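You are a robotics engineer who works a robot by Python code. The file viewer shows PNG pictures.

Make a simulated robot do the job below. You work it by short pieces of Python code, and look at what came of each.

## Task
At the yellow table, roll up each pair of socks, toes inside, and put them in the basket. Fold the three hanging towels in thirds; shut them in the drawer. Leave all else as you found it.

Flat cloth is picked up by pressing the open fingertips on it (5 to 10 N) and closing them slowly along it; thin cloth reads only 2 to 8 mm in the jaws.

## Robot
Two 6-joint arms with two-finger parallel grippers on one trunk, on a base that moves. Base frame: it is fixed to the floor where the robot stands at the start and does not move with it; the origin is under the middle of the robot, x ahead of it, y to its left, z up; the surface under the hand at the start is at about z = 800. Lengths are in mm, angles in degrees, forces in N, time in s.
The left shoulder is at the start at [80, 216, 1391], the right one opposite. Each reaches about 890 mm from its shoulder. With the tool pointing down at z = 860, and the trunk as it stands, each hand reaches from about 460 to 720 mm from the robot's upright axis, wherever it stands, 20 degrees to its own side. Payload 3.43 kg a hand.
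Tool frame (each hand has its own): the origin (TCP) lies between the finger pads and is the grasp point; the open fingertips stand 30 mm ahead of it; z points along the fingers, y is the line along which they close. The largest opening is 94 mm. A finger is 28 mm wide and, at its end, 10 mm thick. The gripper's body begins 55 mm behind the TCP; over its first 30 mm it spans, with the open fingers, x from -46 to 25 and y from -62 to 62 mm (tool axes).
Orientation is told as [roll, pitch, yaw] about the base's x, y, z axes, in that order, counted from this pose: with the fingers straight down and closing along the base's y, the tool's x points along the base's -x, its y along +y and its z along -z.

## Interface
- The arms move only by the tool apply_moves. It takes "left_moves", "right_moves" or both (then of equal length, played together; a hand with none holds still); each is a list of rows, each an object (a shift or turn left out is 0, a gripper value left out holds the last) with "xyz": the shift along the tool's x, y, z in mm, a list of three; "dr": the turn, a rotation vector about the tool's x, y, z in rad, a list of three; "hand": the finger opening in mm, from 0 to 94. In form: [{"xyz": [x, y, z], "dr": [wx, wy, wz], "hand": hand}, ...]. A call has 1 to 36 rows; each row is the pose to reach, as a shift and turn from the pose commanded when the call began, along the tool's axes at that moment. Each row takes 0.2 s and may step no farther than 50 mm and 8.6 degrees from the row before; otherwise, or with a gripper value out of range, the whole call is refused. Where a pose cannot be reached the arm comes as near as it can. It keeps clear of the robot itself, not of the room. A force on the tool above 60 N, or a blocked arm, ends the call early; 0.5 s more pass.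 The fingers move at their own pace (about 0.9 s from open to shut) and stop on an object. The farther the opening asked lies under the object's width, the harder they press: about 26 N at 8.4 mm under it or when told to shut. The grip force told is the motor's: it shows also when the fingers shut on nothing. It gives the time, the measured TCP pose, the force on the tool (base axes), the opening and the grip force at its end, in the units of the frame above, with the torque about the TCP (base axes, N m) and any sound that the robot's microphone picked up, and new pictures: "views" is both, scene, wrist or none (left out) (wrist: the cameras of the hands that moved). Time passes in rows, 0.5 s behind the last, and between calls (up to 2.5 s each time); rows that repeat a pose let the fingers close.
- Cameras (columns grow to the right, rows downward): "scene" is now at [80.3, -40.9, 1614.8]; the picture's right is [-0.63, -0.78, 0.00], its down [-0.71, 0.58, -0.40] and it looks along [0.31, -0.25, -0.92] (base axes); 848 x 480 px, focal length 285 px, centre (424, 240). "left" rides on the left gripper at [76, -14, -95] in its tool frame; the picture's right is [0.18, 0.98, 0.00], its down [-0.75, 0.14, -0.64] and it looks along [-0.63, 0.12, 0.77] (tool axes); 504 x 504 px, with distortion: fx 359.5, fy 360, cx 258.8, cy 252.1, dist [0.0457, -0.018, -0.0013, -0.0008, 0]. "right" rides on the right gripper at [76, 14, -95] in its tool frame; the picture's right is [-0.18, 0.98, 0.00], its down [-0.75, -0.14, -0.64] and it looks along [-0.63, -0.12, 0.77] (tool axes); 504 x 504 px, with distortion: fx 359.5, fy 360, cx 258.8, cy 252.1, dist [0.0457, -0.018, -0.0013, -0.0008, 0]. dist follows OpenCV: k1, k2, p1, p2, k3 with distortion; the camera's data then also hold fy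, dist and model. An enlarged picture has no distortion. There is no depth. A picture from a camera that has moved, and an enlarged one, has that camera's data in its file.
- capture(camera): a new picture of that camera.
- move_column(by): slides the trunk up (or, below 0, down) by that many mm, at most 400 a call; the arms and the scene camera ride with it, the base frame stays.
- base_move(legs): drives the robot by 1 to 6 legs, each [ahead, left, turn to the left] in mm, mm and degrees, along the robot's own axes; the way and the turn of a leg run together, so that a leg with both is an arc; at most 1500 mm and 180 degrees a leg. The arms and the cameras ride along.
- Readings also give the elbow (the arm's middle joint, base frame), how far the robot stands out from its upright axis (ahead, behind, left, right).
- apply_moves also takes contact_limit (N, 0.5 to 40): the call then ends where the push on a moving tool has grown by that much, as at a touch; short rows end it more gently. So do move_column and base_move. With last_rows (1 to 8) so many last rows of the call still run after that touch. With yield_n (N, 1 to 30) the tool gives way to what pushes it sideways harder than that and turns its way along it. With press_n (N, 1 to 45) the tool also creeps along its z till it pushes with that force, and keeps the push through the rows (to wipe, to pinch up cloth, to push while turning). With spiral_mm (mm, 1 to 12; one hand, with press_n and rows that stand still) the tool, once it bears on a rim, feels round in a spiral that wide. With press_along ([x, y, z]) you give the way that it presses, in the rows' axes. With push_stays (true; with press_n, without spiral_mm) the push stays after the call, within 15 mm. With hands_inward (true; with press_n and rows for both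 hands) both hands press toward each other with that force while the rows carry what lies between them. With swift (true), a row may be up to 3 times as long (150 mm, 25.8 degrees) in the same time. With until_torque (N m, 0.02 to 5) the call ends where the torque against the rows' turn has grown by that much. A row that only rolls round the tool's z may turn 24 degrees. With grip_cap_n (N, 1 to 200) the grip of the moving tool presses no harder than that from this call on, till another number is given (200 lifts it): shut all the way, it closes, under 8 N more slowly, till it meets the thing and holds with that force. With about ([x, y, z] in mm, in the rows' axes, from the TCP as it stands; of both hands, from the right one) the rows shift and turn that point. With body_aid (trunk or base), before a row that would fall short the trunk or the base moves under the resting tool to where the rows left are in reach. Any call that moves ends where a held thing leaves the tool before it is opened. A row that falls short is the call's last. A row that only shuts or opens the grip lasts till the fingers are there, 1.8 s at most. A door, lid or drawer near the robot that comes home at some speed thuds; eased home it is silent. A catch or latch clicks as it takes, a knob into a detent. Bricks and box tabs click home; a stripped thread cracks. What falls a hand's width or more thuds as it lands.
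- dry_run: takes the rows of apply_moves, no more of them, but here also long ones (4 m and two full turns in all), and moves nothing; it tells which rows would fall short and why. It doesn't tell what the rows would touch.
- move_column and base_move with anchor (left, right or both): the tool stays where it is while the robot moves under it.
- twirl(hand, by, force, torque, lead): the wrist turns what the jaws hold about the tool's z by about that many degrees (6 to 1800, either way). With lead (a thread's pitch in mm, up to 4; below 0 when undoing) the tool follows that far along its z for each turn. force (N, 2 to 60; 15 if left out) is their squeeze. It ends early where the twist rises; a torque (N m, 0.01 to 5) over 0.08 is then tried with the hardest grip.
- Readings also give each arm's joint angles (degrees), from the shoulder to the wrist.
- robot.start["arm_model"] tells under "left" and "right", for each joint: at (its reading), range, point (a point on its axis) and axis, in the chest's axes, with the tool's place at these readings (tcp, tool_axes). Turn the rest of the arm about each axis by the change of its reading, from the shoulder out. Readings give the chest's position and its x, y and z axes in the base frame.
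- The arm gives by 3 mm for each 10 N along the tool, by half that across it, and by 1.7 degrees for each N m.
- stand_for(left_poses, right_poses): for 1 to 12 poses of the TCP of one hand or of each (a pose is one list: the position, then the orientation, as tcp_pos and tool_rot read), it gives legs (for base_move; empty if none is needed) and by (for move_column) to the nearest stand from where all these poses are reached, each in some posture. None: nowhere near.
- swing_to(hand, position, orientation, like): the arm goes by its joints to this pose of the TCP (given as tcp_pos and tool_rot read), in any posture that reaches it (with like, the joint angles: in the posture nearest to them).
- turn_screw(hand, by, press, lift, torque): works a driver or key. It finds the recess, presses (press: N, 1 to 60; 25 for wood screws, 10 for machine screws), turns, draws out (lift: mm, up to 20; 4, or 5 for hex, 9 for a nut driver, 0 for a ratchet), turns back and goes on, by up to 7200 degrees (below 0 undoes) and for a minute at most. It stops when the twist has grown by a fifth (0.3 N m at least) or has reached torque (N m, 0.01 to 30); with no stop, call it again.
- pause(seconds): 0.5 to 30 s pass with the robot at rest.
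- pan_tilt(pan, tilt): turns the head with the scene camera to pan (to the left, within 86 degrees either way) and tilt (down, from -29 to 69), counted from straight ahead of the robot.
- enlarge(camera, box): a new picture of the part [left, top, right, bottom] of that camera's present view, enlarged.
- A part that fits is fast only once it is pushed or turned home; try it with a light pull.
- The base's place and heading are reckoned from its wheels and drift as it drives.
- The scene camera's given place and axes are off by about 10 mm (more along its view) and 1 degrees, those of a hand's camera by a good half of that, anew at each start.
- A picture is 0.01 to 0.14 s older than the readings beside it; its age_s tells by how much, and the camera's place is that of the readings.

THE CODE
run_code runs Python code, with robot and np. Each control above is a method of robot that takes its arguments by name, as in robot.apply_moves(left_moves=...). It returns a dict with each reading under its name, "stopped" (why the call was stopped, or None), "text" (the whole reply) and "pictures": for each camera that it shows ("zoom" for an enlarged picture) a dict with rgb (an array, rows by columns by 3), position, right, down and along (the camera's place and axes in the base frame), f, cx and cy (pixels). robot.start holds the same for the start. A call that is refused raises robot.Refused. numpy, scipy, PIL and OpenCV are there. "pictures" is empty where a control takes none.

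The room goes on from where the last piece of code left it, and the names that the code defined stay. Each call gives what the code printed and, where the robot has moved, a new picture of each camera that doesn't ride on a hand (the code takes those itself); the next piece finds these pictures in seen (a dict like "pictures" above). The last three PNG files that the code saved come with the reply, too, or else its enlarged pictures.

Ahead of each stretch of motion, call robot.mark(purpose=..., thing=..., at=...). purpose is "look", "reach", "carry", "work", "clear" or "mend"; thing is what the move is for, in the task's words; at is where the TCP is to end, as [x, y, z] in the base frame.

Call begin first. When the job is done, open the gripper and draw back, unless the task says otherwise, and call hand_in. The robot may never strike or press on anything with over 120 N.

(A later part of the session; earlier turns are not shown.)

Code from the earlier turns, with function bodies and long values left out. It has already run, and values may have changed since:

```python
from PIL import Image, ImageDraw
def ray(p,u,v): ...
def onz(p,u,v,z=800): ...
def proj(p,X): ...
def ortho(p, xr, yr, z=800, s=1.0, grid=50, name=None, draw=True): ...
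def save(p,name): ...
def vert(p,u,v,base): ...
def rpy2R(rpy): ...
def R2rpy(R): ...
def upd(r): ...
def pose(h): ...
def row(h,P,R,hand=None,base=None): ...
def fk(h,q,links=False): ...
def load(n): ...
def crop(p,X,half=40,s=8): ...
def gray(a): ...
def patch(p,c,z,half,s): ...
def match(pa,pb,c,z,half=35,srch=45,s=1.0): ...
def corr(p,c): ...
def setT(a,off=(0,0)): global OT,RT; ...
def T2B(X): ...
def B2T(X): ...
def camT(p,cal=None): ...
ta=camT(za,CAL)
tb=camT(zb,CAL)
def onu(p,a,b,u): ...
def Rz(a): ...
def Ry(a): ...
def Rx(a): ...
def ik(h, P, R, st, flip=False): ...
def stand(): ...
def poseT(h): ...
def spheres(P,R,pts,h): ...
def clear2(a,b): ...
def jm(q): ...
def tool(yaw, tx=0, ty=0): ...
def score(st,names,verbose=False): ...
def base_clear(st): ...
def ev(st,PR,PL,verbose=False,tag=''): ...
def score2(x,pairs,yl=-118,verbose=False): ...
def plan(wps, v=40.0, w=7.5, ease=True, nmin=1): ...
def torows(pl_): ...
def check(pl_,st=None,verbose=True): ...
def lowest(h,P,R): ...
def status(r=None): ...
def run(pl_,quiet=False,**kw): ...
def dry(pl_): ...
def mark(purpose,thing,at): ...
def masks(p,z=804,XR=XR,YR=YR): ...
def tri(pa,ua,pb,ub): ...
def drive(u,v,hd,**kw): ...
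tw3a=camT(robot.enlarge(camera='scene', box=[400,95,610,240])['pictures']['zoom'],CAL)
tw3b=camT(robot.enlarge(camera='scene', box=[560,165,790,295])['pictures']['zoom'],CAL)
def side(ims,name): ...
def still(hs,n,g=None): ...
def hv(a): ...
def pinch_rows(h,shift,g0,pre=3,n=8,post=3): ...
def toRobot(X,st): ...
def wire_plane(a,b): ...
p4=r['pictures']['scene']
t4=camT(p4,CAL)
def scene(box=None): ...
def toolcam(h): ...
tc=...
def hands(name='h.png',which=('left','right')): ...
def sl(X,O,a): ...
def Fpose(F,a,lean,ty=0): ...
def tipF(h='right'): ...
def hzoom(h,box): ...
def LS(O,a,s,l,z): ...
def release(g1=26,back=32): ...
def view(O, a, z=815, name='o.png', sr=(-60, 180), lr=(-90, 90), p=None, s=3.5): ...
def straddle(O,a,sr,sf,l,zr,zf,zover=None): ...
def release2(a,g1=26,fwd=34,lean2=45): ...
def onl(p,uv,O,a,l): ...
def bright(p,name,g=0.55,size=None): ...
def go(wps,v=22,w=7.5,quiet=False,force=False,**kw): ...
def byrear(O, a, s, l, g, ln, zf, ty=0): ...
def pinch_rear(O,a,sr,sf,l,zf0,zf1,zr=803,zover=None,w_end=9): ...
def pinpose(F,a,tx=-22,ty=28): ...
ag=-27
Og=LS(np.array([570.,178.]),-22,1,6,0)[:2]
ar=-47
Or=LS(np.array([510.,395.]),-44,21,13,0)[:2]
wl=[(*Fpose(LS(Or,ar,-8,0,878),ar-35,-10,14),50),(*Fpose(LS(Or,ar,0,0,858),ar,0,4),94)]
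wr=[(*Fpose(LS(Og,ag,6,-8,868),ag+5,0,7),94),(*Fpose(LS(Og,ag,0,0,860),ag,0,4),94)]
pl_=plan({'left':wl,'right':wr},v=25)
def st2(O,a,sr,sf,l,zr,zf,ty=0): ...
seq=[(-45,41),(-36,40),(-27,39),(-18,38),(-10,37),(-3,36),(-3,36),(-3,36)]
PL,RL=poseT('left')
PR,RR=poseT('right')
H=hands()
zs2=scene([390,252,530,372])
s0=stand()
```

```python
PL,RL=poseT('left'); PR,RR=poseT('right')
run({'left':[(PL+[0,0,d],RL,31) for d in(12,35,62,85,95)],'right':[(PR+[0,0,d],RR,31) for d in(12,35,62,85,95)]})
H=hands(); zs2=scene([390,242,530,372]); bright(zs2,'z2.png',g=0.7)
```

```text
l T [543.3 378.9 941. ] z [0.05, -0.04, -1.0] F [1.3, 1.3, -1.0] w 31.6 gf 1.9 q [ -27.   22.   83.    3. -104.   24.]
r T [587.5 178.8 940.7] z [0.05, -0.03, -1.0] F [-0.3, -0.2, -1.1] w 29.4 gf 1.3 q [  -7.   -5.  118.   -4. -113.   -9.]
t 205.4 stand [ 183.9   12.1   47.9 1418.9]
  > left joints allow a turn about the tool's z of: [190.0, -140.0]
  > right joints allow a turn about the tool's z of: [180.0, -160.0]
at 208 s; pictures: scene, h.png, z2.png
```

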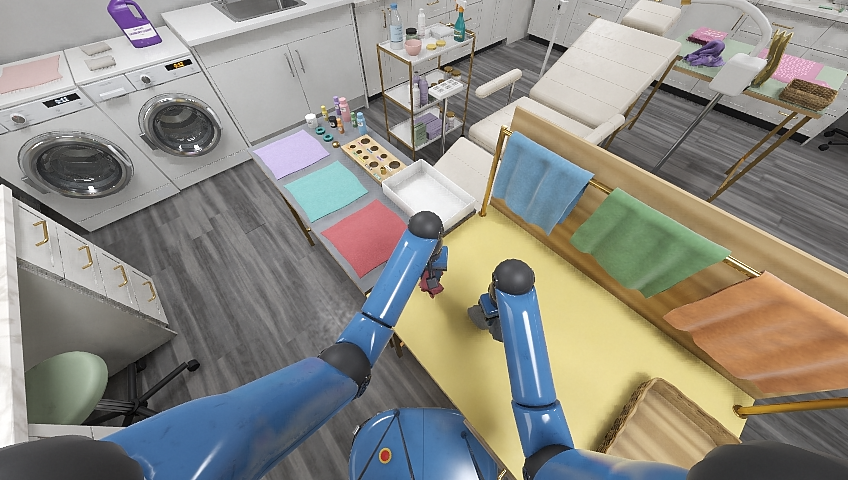

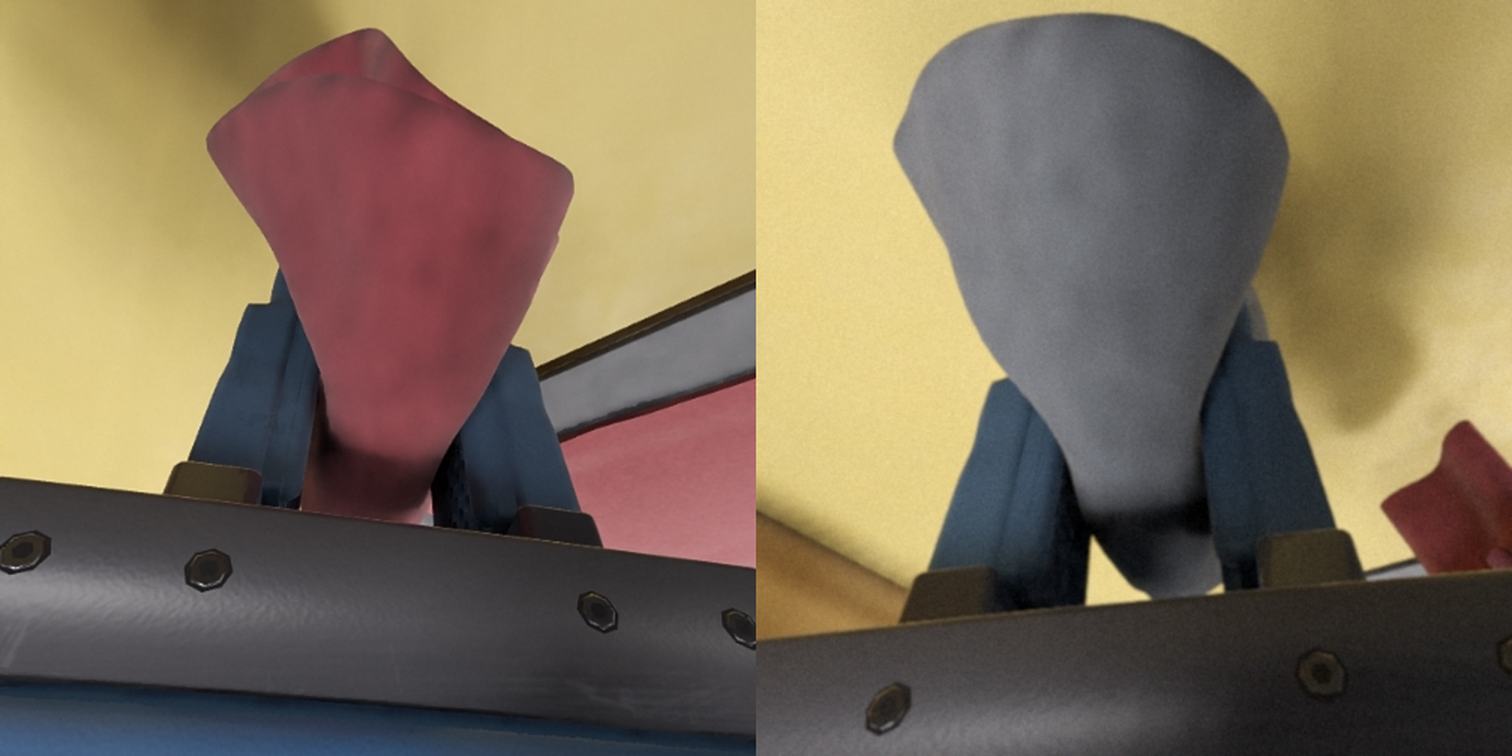

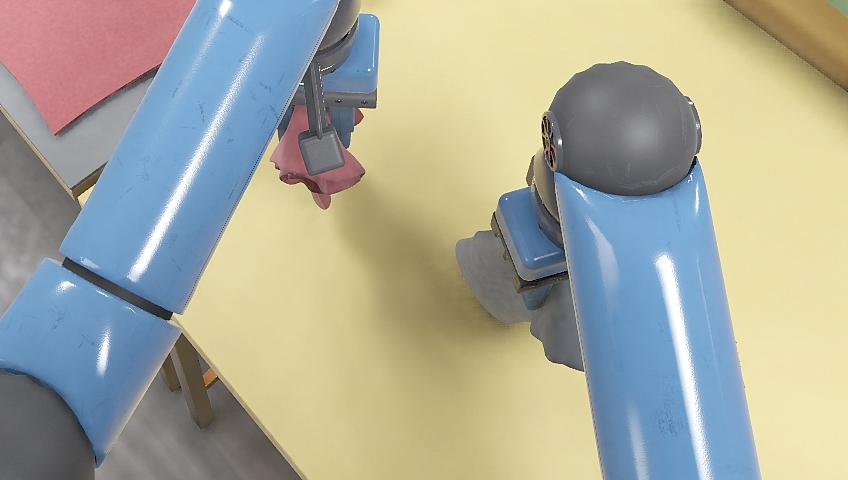

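```python
zr=hzoom('right',[380,250,504,400]); bright(zr,'z.png',g=0.6)
print(zr['rgb'].shape)
print(tri(zs2,(322,208),H['right'],((1465-756)/1.5,421/1.5)))
print(onz(zs2,458,245,850),onz(zs2,505,322,850),sl(onz(zs2,458,245,850),tipF(),ag),sl(onz(zs2,505,322,850),tipF(),ag),sl(onz(zs2,458,245,820),tipF(),ag),sl(onz(zs2,505,322,820),tipF(),ag))
p=scene()
ortho(p,(380,960),(-420,-120),z=858,s=1.6,name='o.png')
```

```text
(504, 504, 3)
(array([530.3, 348. , 830.8]), np.float64(1.8301168444028246))
[581.8 248.6 850. ] [563.9 184.  850. ] [-38.  60.] [-25.  -6.] [-31.  69.] [-17.   1.]
at 209 s; pictures: z.png, o.png
```

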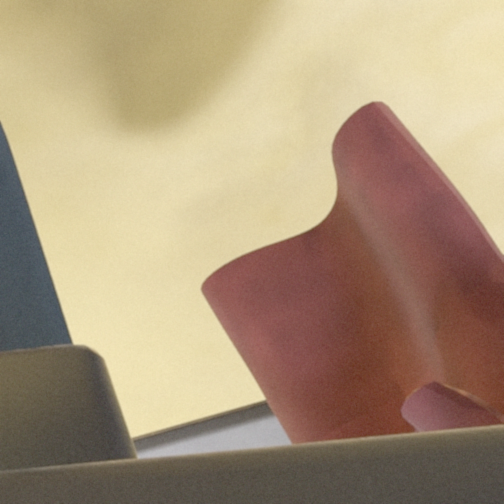

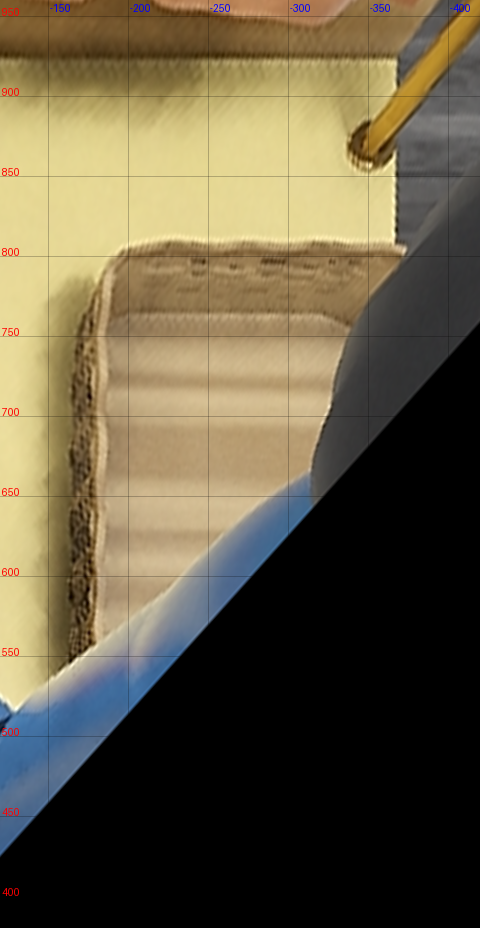

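```python
def rel(P,R,s_to,s_from):
    # pose that, riding from stand s_from to s_to, ends at (P,R)
    Rm=Rz(s_from[2]-s_to[2]); return Rm@(np.array(P)-[s_to[0],s_to[1],0])+[s_from[0],s_from[1],0],Rm@R
s0=stand(); s1=(135,-165,0,s0[3])
Ob=np.array([685.,-282.]); Oa=np.array([545.,-282.])
tR=Fpose(LS(Ob,-90,25,-10,972),-90,-12,10); tL=Fpose([600,-40,972],-90,-6,10)
print(ev(s1,tR,tL,True))
for O_,h in((Ob,'right'),(Oa,'left')):
    for s,z,ln in((50,886,-15),(20,868,-10),(-17,812,0)):
        q,pts,slk=ik(h,*Fpose(LS(O_,-90,s,0,z),-90,ln,4),s1); print(h,q.round(0),int(slk))
pR=rel(*tR,s1,s0); pL=rel(*tL,s1,s0); print(pR[0],pL[0])
go({'left':[(*pL,31)],'right':[(*pR,31)]},v=30)
r=drive(*s1[:3]); H=hands()
```

```text
[ -16.2   16.6  101.4  -15.2 -110.8    8.8] [ -10.9    4.3  118.6    4.2 -111.9   13.4] slack 194 271 clear 126 elbow 202
15.451350064653724
right [ -14.   18.   83.  -16. -100.   10.] 125
right [-15.  18.  80. -11. -97.  13.] 115
right [-14.  19.  71.  -1. -85.  14.] 85
left [-46.  15.  87.   7. -89.  47.] 139
left [-45.  14.  87.   4. -91.  46.] 137
left [-45.  15.  76.  -3. -88.  45.] 103
[ 643.3  317.8 1000.9] [ 397.2  439.1 1001.4]
l T [ 397.2  438.5 1002. ] z [0.19, 0.06, -0.98] F [1.4, 1.3, 1.3] w 31.5 gf 2.0 q [ -11.    4.  119.    4. -112.   14.]
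r T [ 643.4  317.9 1000.9] z [0.27, -0.01, -0.96] F [-1.8, 1.2, -2.2] w 29.4 gf 1.9 q [ -16.   17.  101.  -15. -111.    9.]
t 210.6 stand [ 184.2   11.8   47.9 1418.9]
  > left joints allow a turn about the tool's z of: [180.0, -150.0]
  > right joints allow a turn about the tool's z of: [160.0, -180.0]
l T [ 591.1  -26.4 1001. ] z [0.18, -0.1, -0.98] F [0.6, -2.3, 1.1] w 31.4 gf 1.5 q [ -11.    4.  119.    4. -112.   14.]
r T [ 672.8 -288.  1000.4] z [0.18, -0.2, -0.96] F [0.3, 0.9, -1.6] w 29.3 gf 1.2 q [ -16.   17.  101.  -15. -111.    9.]
t 213.6 stand [ 135.2 -164.8    1.2 1418.9]
at 215 s; pictures: scene, h.png
```

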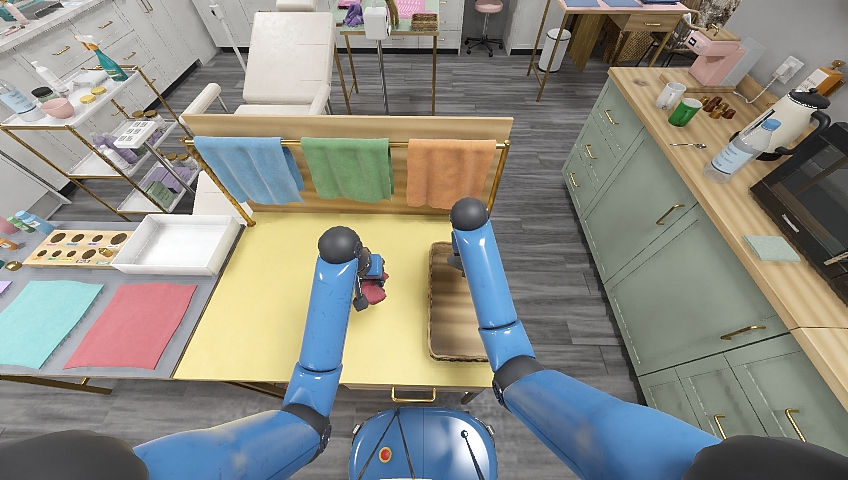

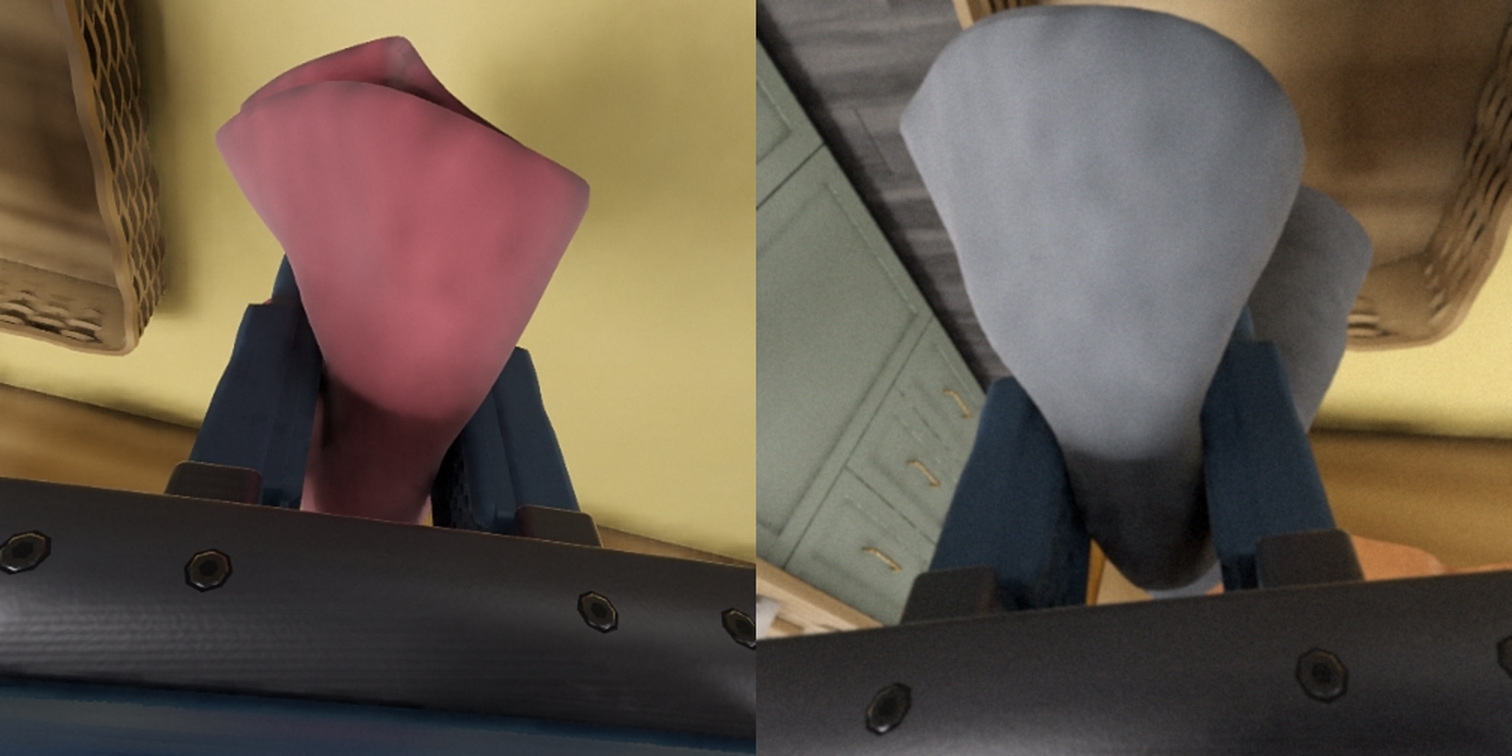

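```python
p=scene()
side([ortho(p,(340,1000),(-430,-60),z=800,s=1.3),ortho(p,(340,1000),(-430,-60),z=865,s=1.3)],'o.png')
ortho(p,(340,1000),(-430,560),z=800,s=1.2,name='o2.png')
zs2=scene([415,195,525,385]); bright(zs2,'z2.png',g=0.7)
print('far-left rim corner',tri(p,(432,244),H['left'],(128/1.5,352/1.5)))
```

```text
far-left rim corner (array([ 798.4, -180.6,  854.6]), np.float64(5.761756861532888))
at 215 s; pictures: o.png, o2.png, z2.png
```

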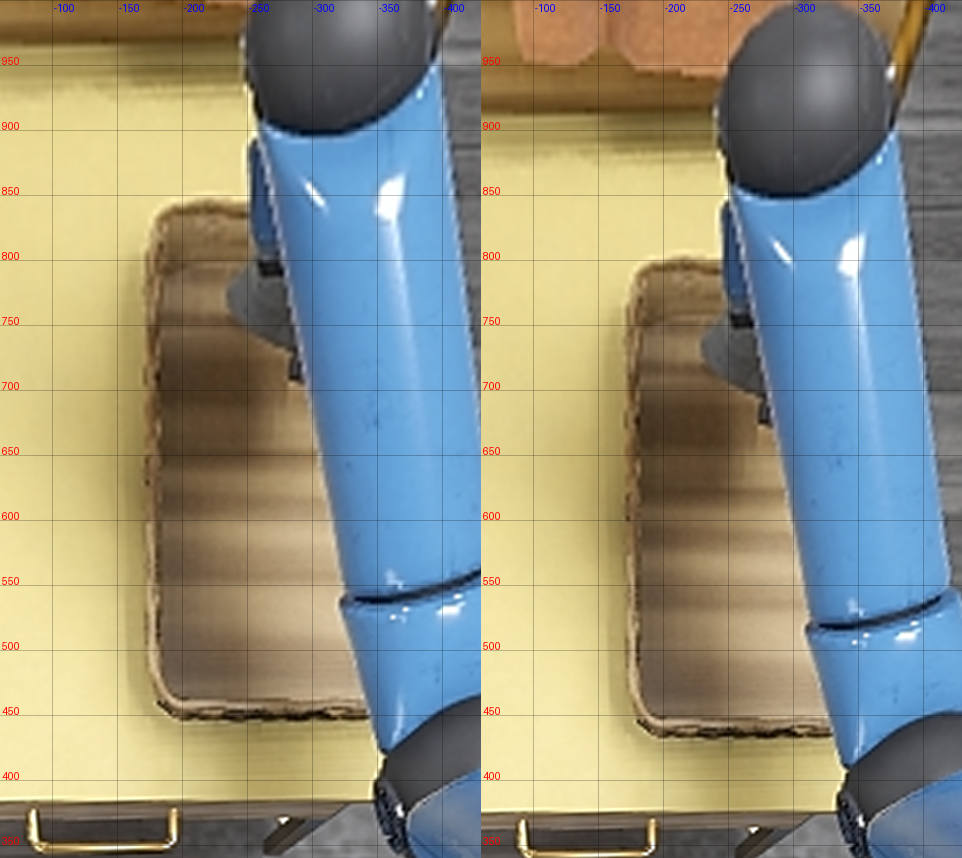

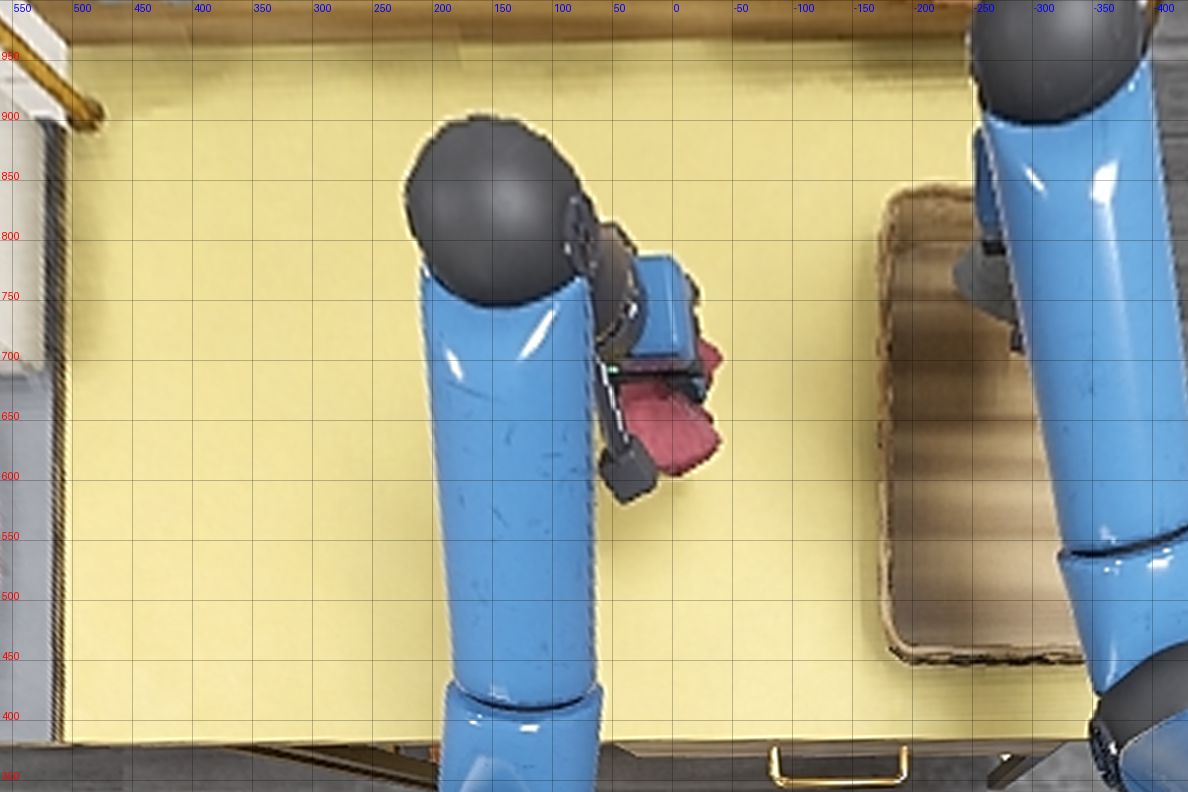

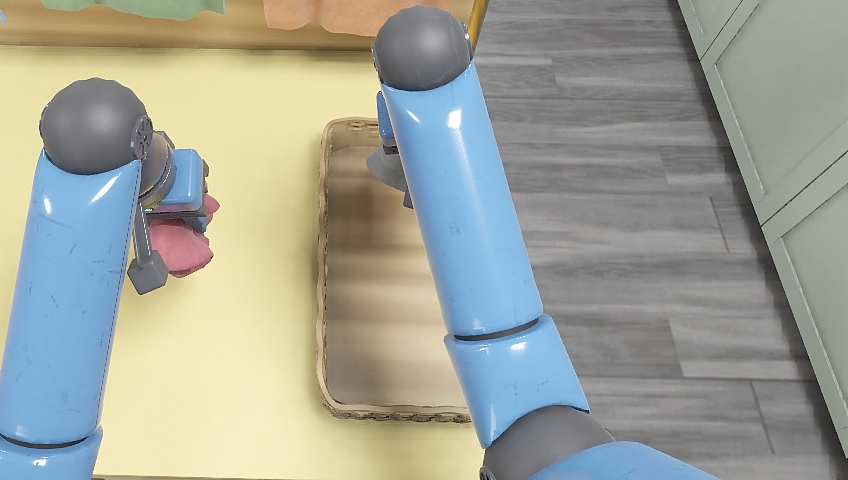

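```python
zs3=scene([437,245,477,285]); bright(zs3,'z2.png',g=0.7)
zr=hzoom('right',[330,100,460,300]); bright(zr,'z.png',g=0.6)
print(tipF())
for uv in[(409,163),(372,124),(375,270)]:
    o,d=ray(H['right'],*uv); print(uv,[ (o+d*(z-o[2])/d[2]).round(0) for z in(940,920,900,880)])
    print('   ',[proj(zs3,(o+d*(z-o[2])/d[2])).round(0) for z in(940,920,900,880)])
print('right rim', onz(H['right'],(958-756)/1.5,8/1.5,857))
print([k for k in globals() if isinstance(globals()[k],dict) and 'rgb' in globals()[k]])
ortho(tw3a,(340,1000),(-450,-60),z=857,s=1.3,name='o.png')
```

```text
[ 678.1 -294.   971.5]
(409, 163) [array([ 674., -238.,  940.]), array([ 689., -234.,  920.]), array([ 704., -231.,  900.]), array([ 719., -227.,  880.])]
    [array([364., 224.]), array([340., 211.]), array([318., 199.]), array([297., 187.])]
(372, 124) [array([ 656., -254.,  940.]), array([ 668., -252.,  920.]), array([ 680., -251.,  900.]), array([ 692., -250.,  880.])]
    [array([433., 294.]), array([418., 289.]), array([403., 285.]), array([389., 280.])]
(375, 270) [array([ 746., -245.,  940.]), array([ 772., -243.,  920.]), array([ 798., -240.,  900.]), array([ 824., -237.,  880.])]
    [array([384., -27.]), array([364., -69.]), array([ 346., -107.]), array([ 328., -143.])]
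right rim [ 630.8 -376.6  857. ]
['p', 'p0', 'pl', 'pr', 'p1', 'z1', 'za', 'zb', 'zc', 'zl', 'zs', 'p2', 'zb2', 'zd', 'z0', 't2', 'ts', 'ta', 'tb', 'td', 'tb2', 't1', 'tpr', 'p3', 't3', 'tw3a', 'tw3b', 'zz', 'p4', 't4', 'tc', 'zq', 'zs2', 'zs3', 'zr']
at 215 s; pictures: z2.png, z.png, o.png
```

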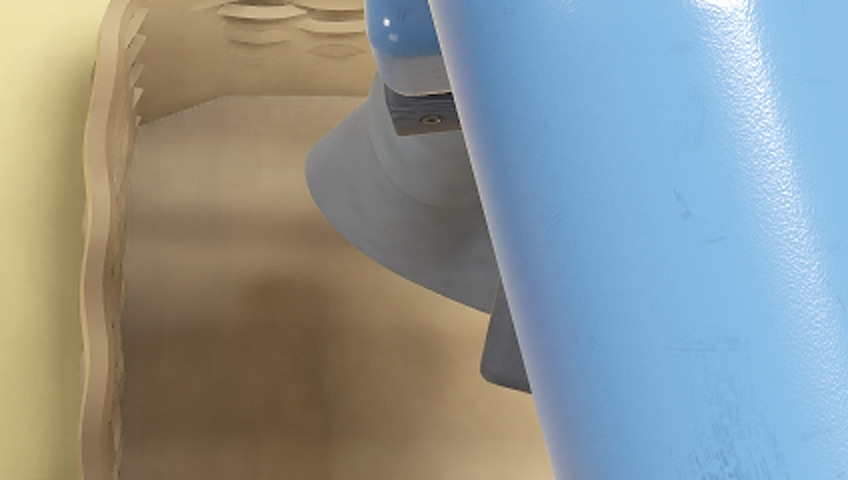

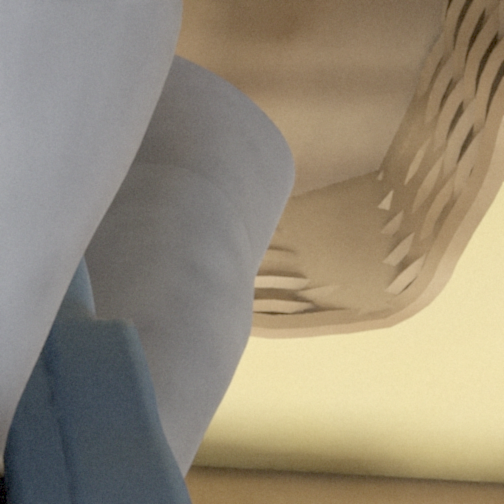

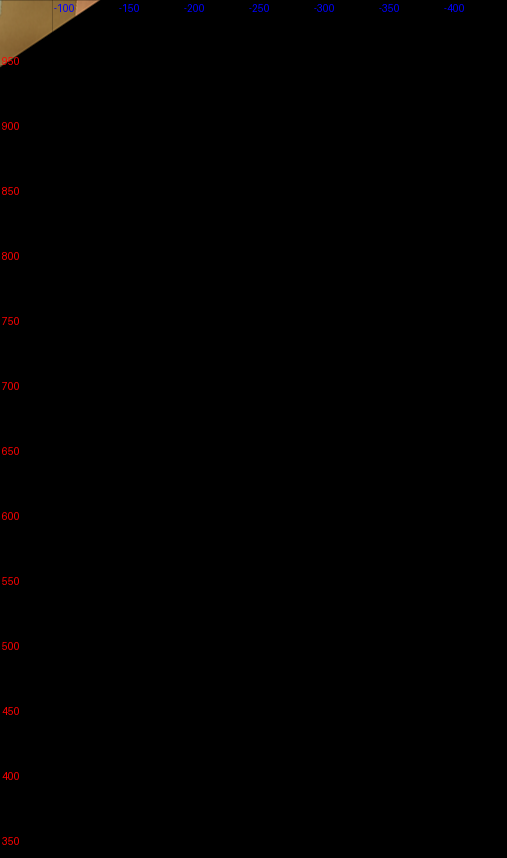

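```python
Ob=np.array([0.,-283.])
mark('carry','grey socks into the basket',[680,-283,842])
wp=[(715,962,-45,-30,6),(748,925,0,-48,0),(752,903,0,-48,0)]
W={'right':[(*Fpose([u,-283,z],hd,ln,ty),31) for u,z,hd,ln,ty in wp]}
check(plan(W,v=25)); go(W,v=25)
H=hands(which=('right',)); zs3=scene([425,225,505,305]); bright(zs3,'z2.png',g=0.7)
```

```text
right rows 14 joint margins [ 86.  68.  45. 139.   5. 101.] slack 168 elbow low 1003 body low 913
arm-arm 101
l T [ 590.   -27.7 1001.7] z [0.18, -0.1, -0.98] F [0.7, 0.0, 1.6] w 31.4 gf 1.5 q [ -11.    4.  119.    4. -112.   14.]
r T [ 728.4 -283.9  923.4] z [0.74, 0.0, -0.67] F [-0.9, 1.9, 1.8] w 30.8 gf 0.7 q [-14.   2.  95. -14. -51. -71.]
t 218.5 stand [ 133.7 -166.7    1.2 1418.9]
  > right joints allow a turn about the tool's z of: [240.0, -100.0]
at 220 s; pictures: scene, h.png, z2.png
```

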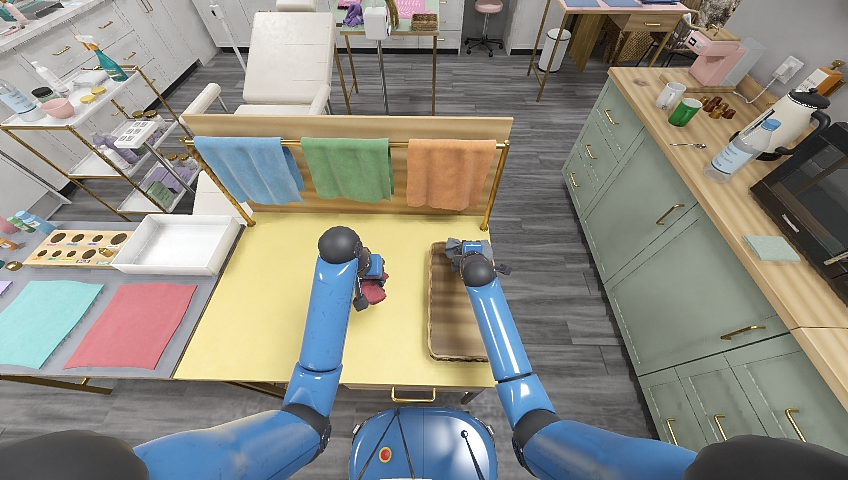

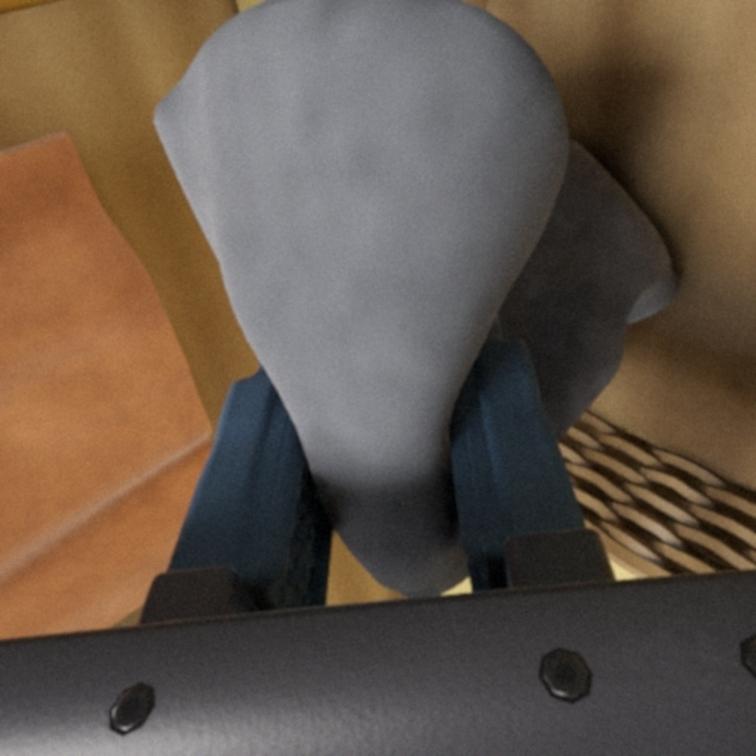

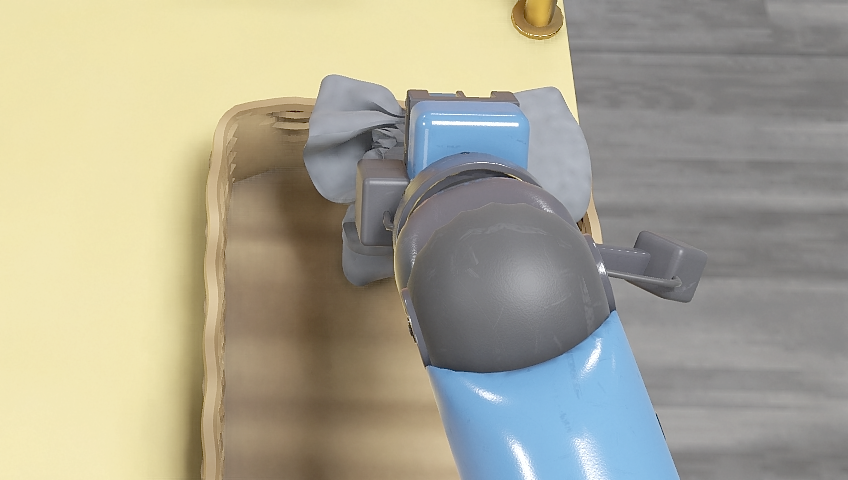

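```python
print(tipF(),tri(zs3,(355,285),H['right'],(680/1.5,285/1.5)), onz(H['right'],680/1.5,285/1.5,806), onz(H['right'],575/1.5,142/1.5,806),onz(zs3,355,285,806))
print('roll ends',onz(zs3,305,150,915),onz(zs3,590,170,915),'rim',onz(zs3,600,230,857),onz(zs3,215,230,857))
```

```text
[ 750.8 -283.8  903.4] (array([ 717.1, -255.6,  805.2]), np.float64(1.8202940959648068)) [ 715.8 -256.5  806. ] [ 756.2 -298.1  806. ] [ 717.7 -255.4  806. ]
roll ends [ 735.2 -221.3  915. ] [ 727.5 -363.   915. ] rim [ 726.8 -379.8  857. ] [ 720.9 -177.6  857. ]
at 220 s; pictures: none, as the robot has not moved
```

```python
wp=[(722,-278,901,-45),(688,-274,886,-35),(664,-272,858,-21),(654,-271,832,-9),(653,-271,816,-2)]
W={'right':[(*Fpose([u,v,z],0,ln,3),31) for u,v,z,ln in wp]}
check(plan(W,v=18)); go(W,v=18)
H=hands(which=('right',)); zs3=scene([425,235,505,315]); bright(zs3,'z2.png',g=0.7)
```

```text
right rows 9 joint margins [ 92.  65.  45. 152.  25.  95.] slack 111 elbow low 1000 body low 897
arm-arm 143
l T [ 590.2  -27.6 1001.6] z [0.18, -0.1, -0.98] F [0.8, 0.0, 1.4] w 31.4 gf 1.9 q [ -11.    4.  119.    4. -112.   14.]
r T [ 652.5 -272.5  846.6] z [0.03, 0.05, -1.0] F [-1.2, 0.5, 2.5] w 30.8 gf 1.1 q [-12.  13.  79.   2. -90. -77.]
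t 225.5 stand [ 134.  -166.6    1.2 1418.9]
  > right joints allow a turn about the tool's z of: [250.0, -90.0]
at 226 s; pictures: scene, h.png, z2.png
```

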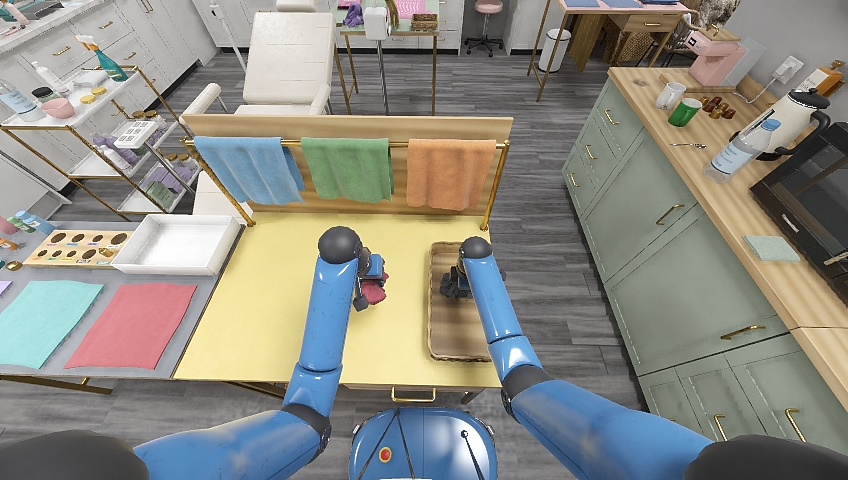

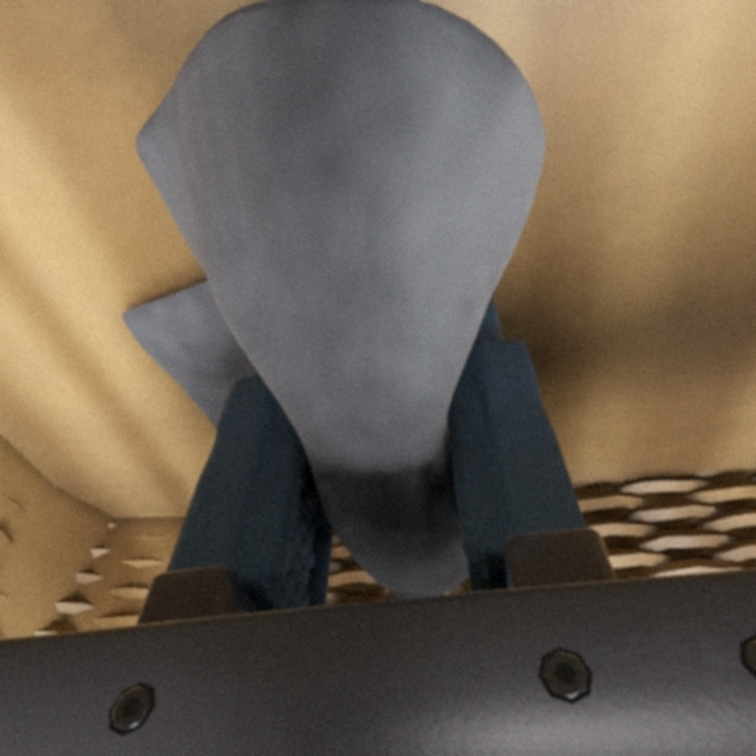

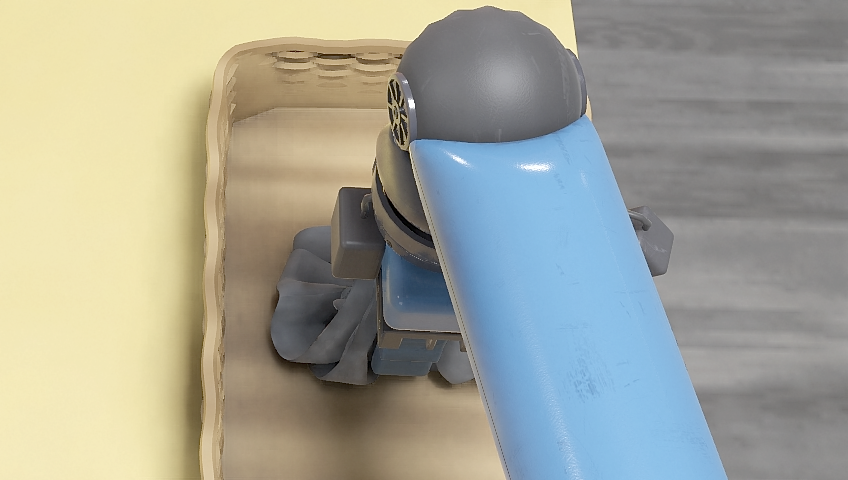

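```python
O=np.array([638.,-272.]); a=0
mark('clear','grey socks',[680,-300,930])
L=[byrear(O,a,s,0,g,ln,zf,3) for s,g,ln,zf in((2,31,5,813),(5,31,12,812),(8,36,18,812),(10,48,17,812),(10,62,13,813),(9,78,10,814),(4,94,7,816),(0,94,5,817))]
check({'right':L}); run({'right':L},quiet=True)
go({'right':[(*Fpose([683,-274,862],0,3,3),94),(*Fpose([683,-290,900],0,0,6),94)]},v=22)
H=hands(which=('right',)); zs3=scene([425,235,505,315]); bright(zs3,'z2.png',g=0.7)
```

```text
right rows 8 joint margins [ 96.  85.  48. 158.  16.  93.] slack 36 elbow low 1032 body low 880
arm-arm 157
l T [ 590.   -27.8 1001.8] z [0.18, -0.1, -0.98] F [1.9, 0.4, 1.2] w 31.4 gf 1.5 q [ -11.    4.  119.    4. -112.   14.]
r T [ 683.4 -293.6  929.8] z [-0.0, 0.1, -0.99] F [0.7, 0.5, 1.0] w 93.7 gf 0.0 q [  -7.   19.   86.    6. -104.  -80.]
t 229.7 stand [ 133.6 -166.9    1.2 1418.9]
  > right joints allow a turn about the tool's z of: [250.0, -90.0]
at 231 s; pictures: scene, h.png, z2.png
```

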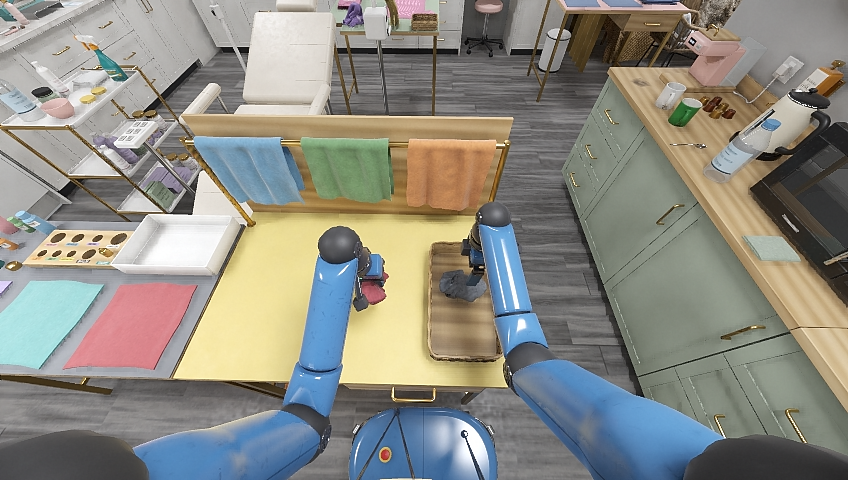

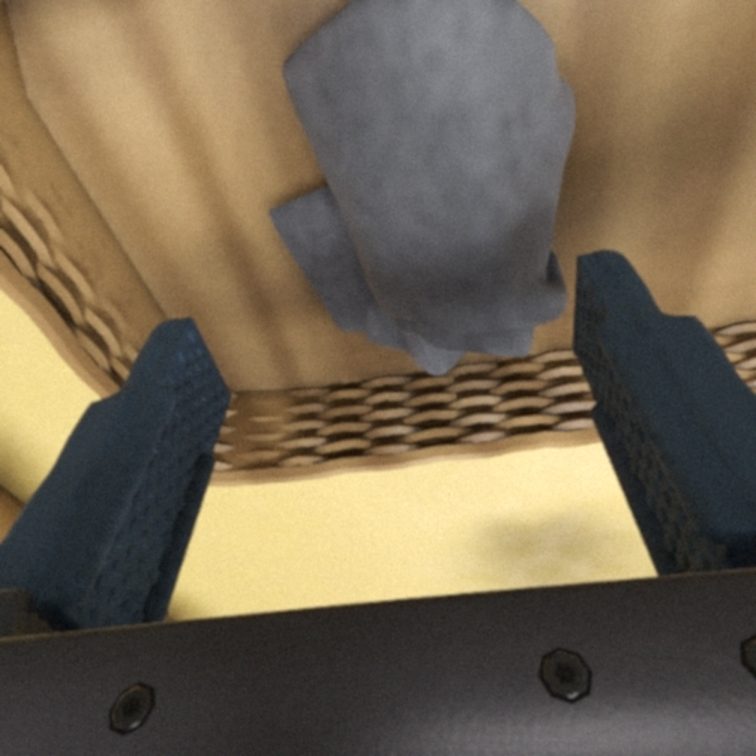

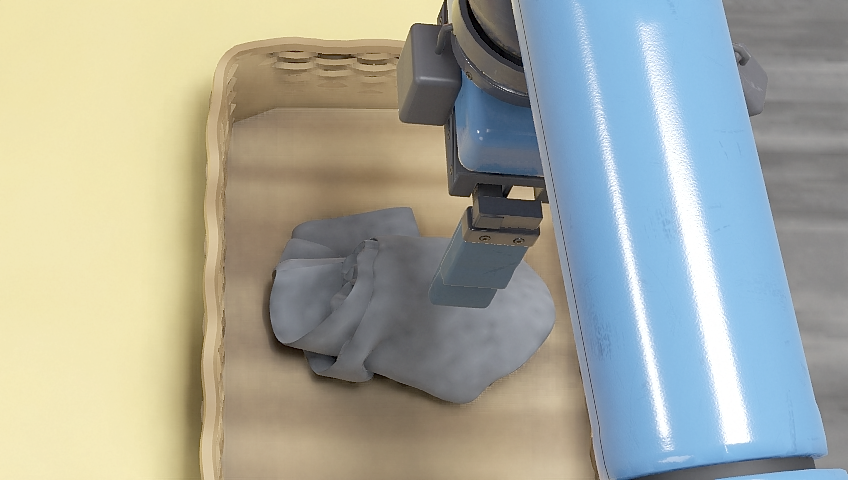

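```python
zs3=scene([432,262,487,312]); bright(zs3,'z2.png',g=0.6)
to1=scene([385,125,525,230]); Image.fromarray(to1['rgb']).save('t1.png')
tg1=scene([170,115,410,230]); Image.fromarray(tg1['rgb']).save('t2.png')
print(to1['position'],tw3a['position'],tw3b['position'])
```

```text
[ 274.  -168.6 1639.9] [ 291.    -4.7 1611.2] [ 291.    -4.7 1611.2]
at 231 s; pictures: z2.png, t1.png, t2.png
```

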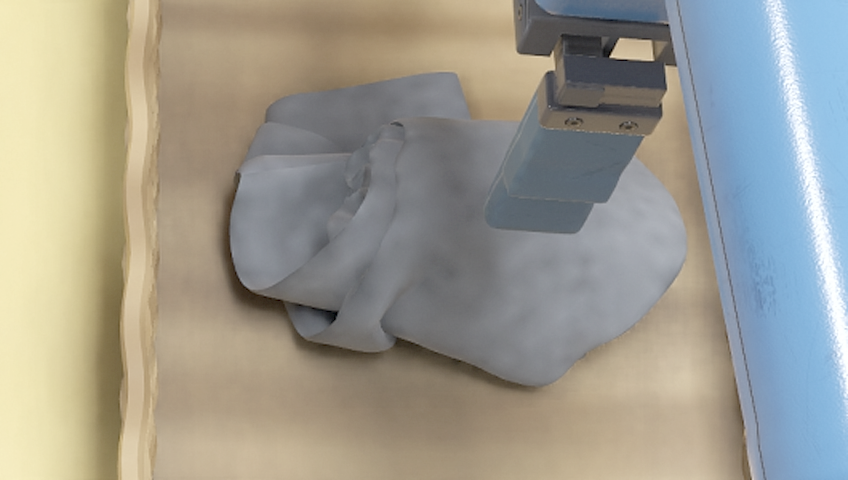

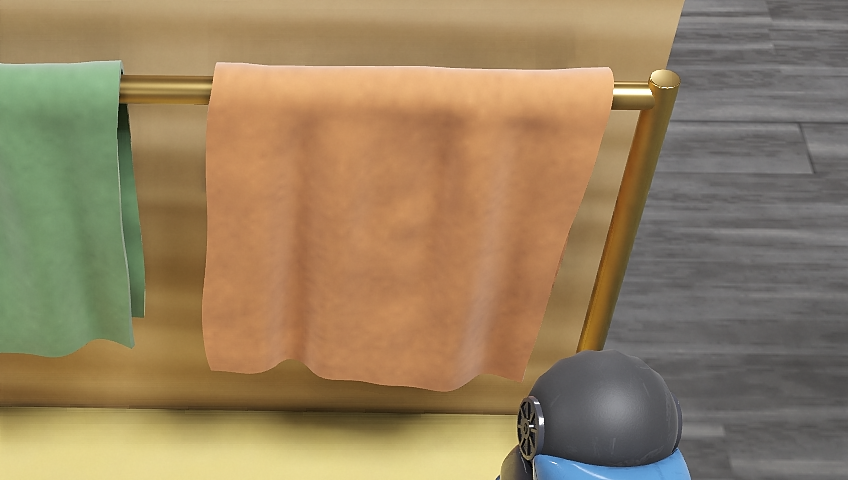

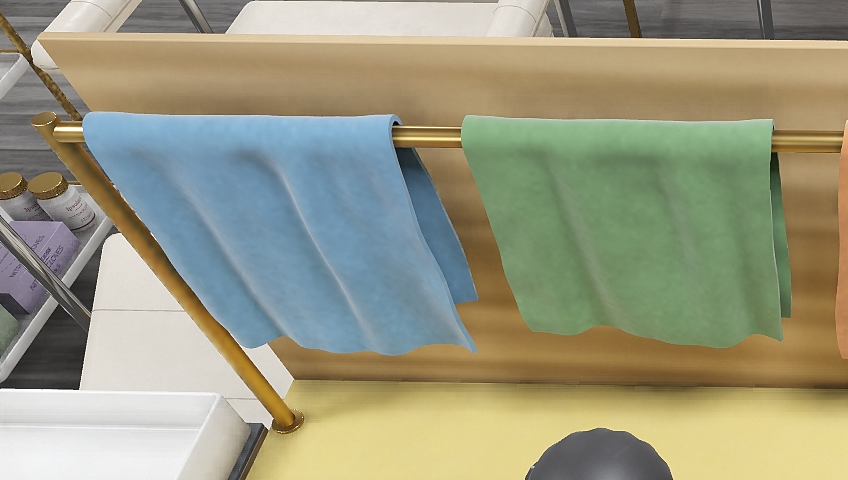

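```python
Image.fromarray(tw3a['rgb']).save('t1.png'); Image.fromarray(tw3b['rgb']).save('t2.png')
print(ta['position'],tb['position'],p4['position'],t4['position'],t4['f'],tc['position'],tc['f'])
side([Image.fromarray(ta['rgb']),Image.fromarray(tb['rgb'])],'t3.png')
```

```text
[ 152.4   23.  1631.7] [ 152.4   23.  1631.7] [ 273.2   29.1 1588.2] [ 281.4  112.4 1569.7] 285.1 [ 77.  -13.5 -95.5] 359.5
at 231 s; pictures: t1.png, t2.png, t3.png
```

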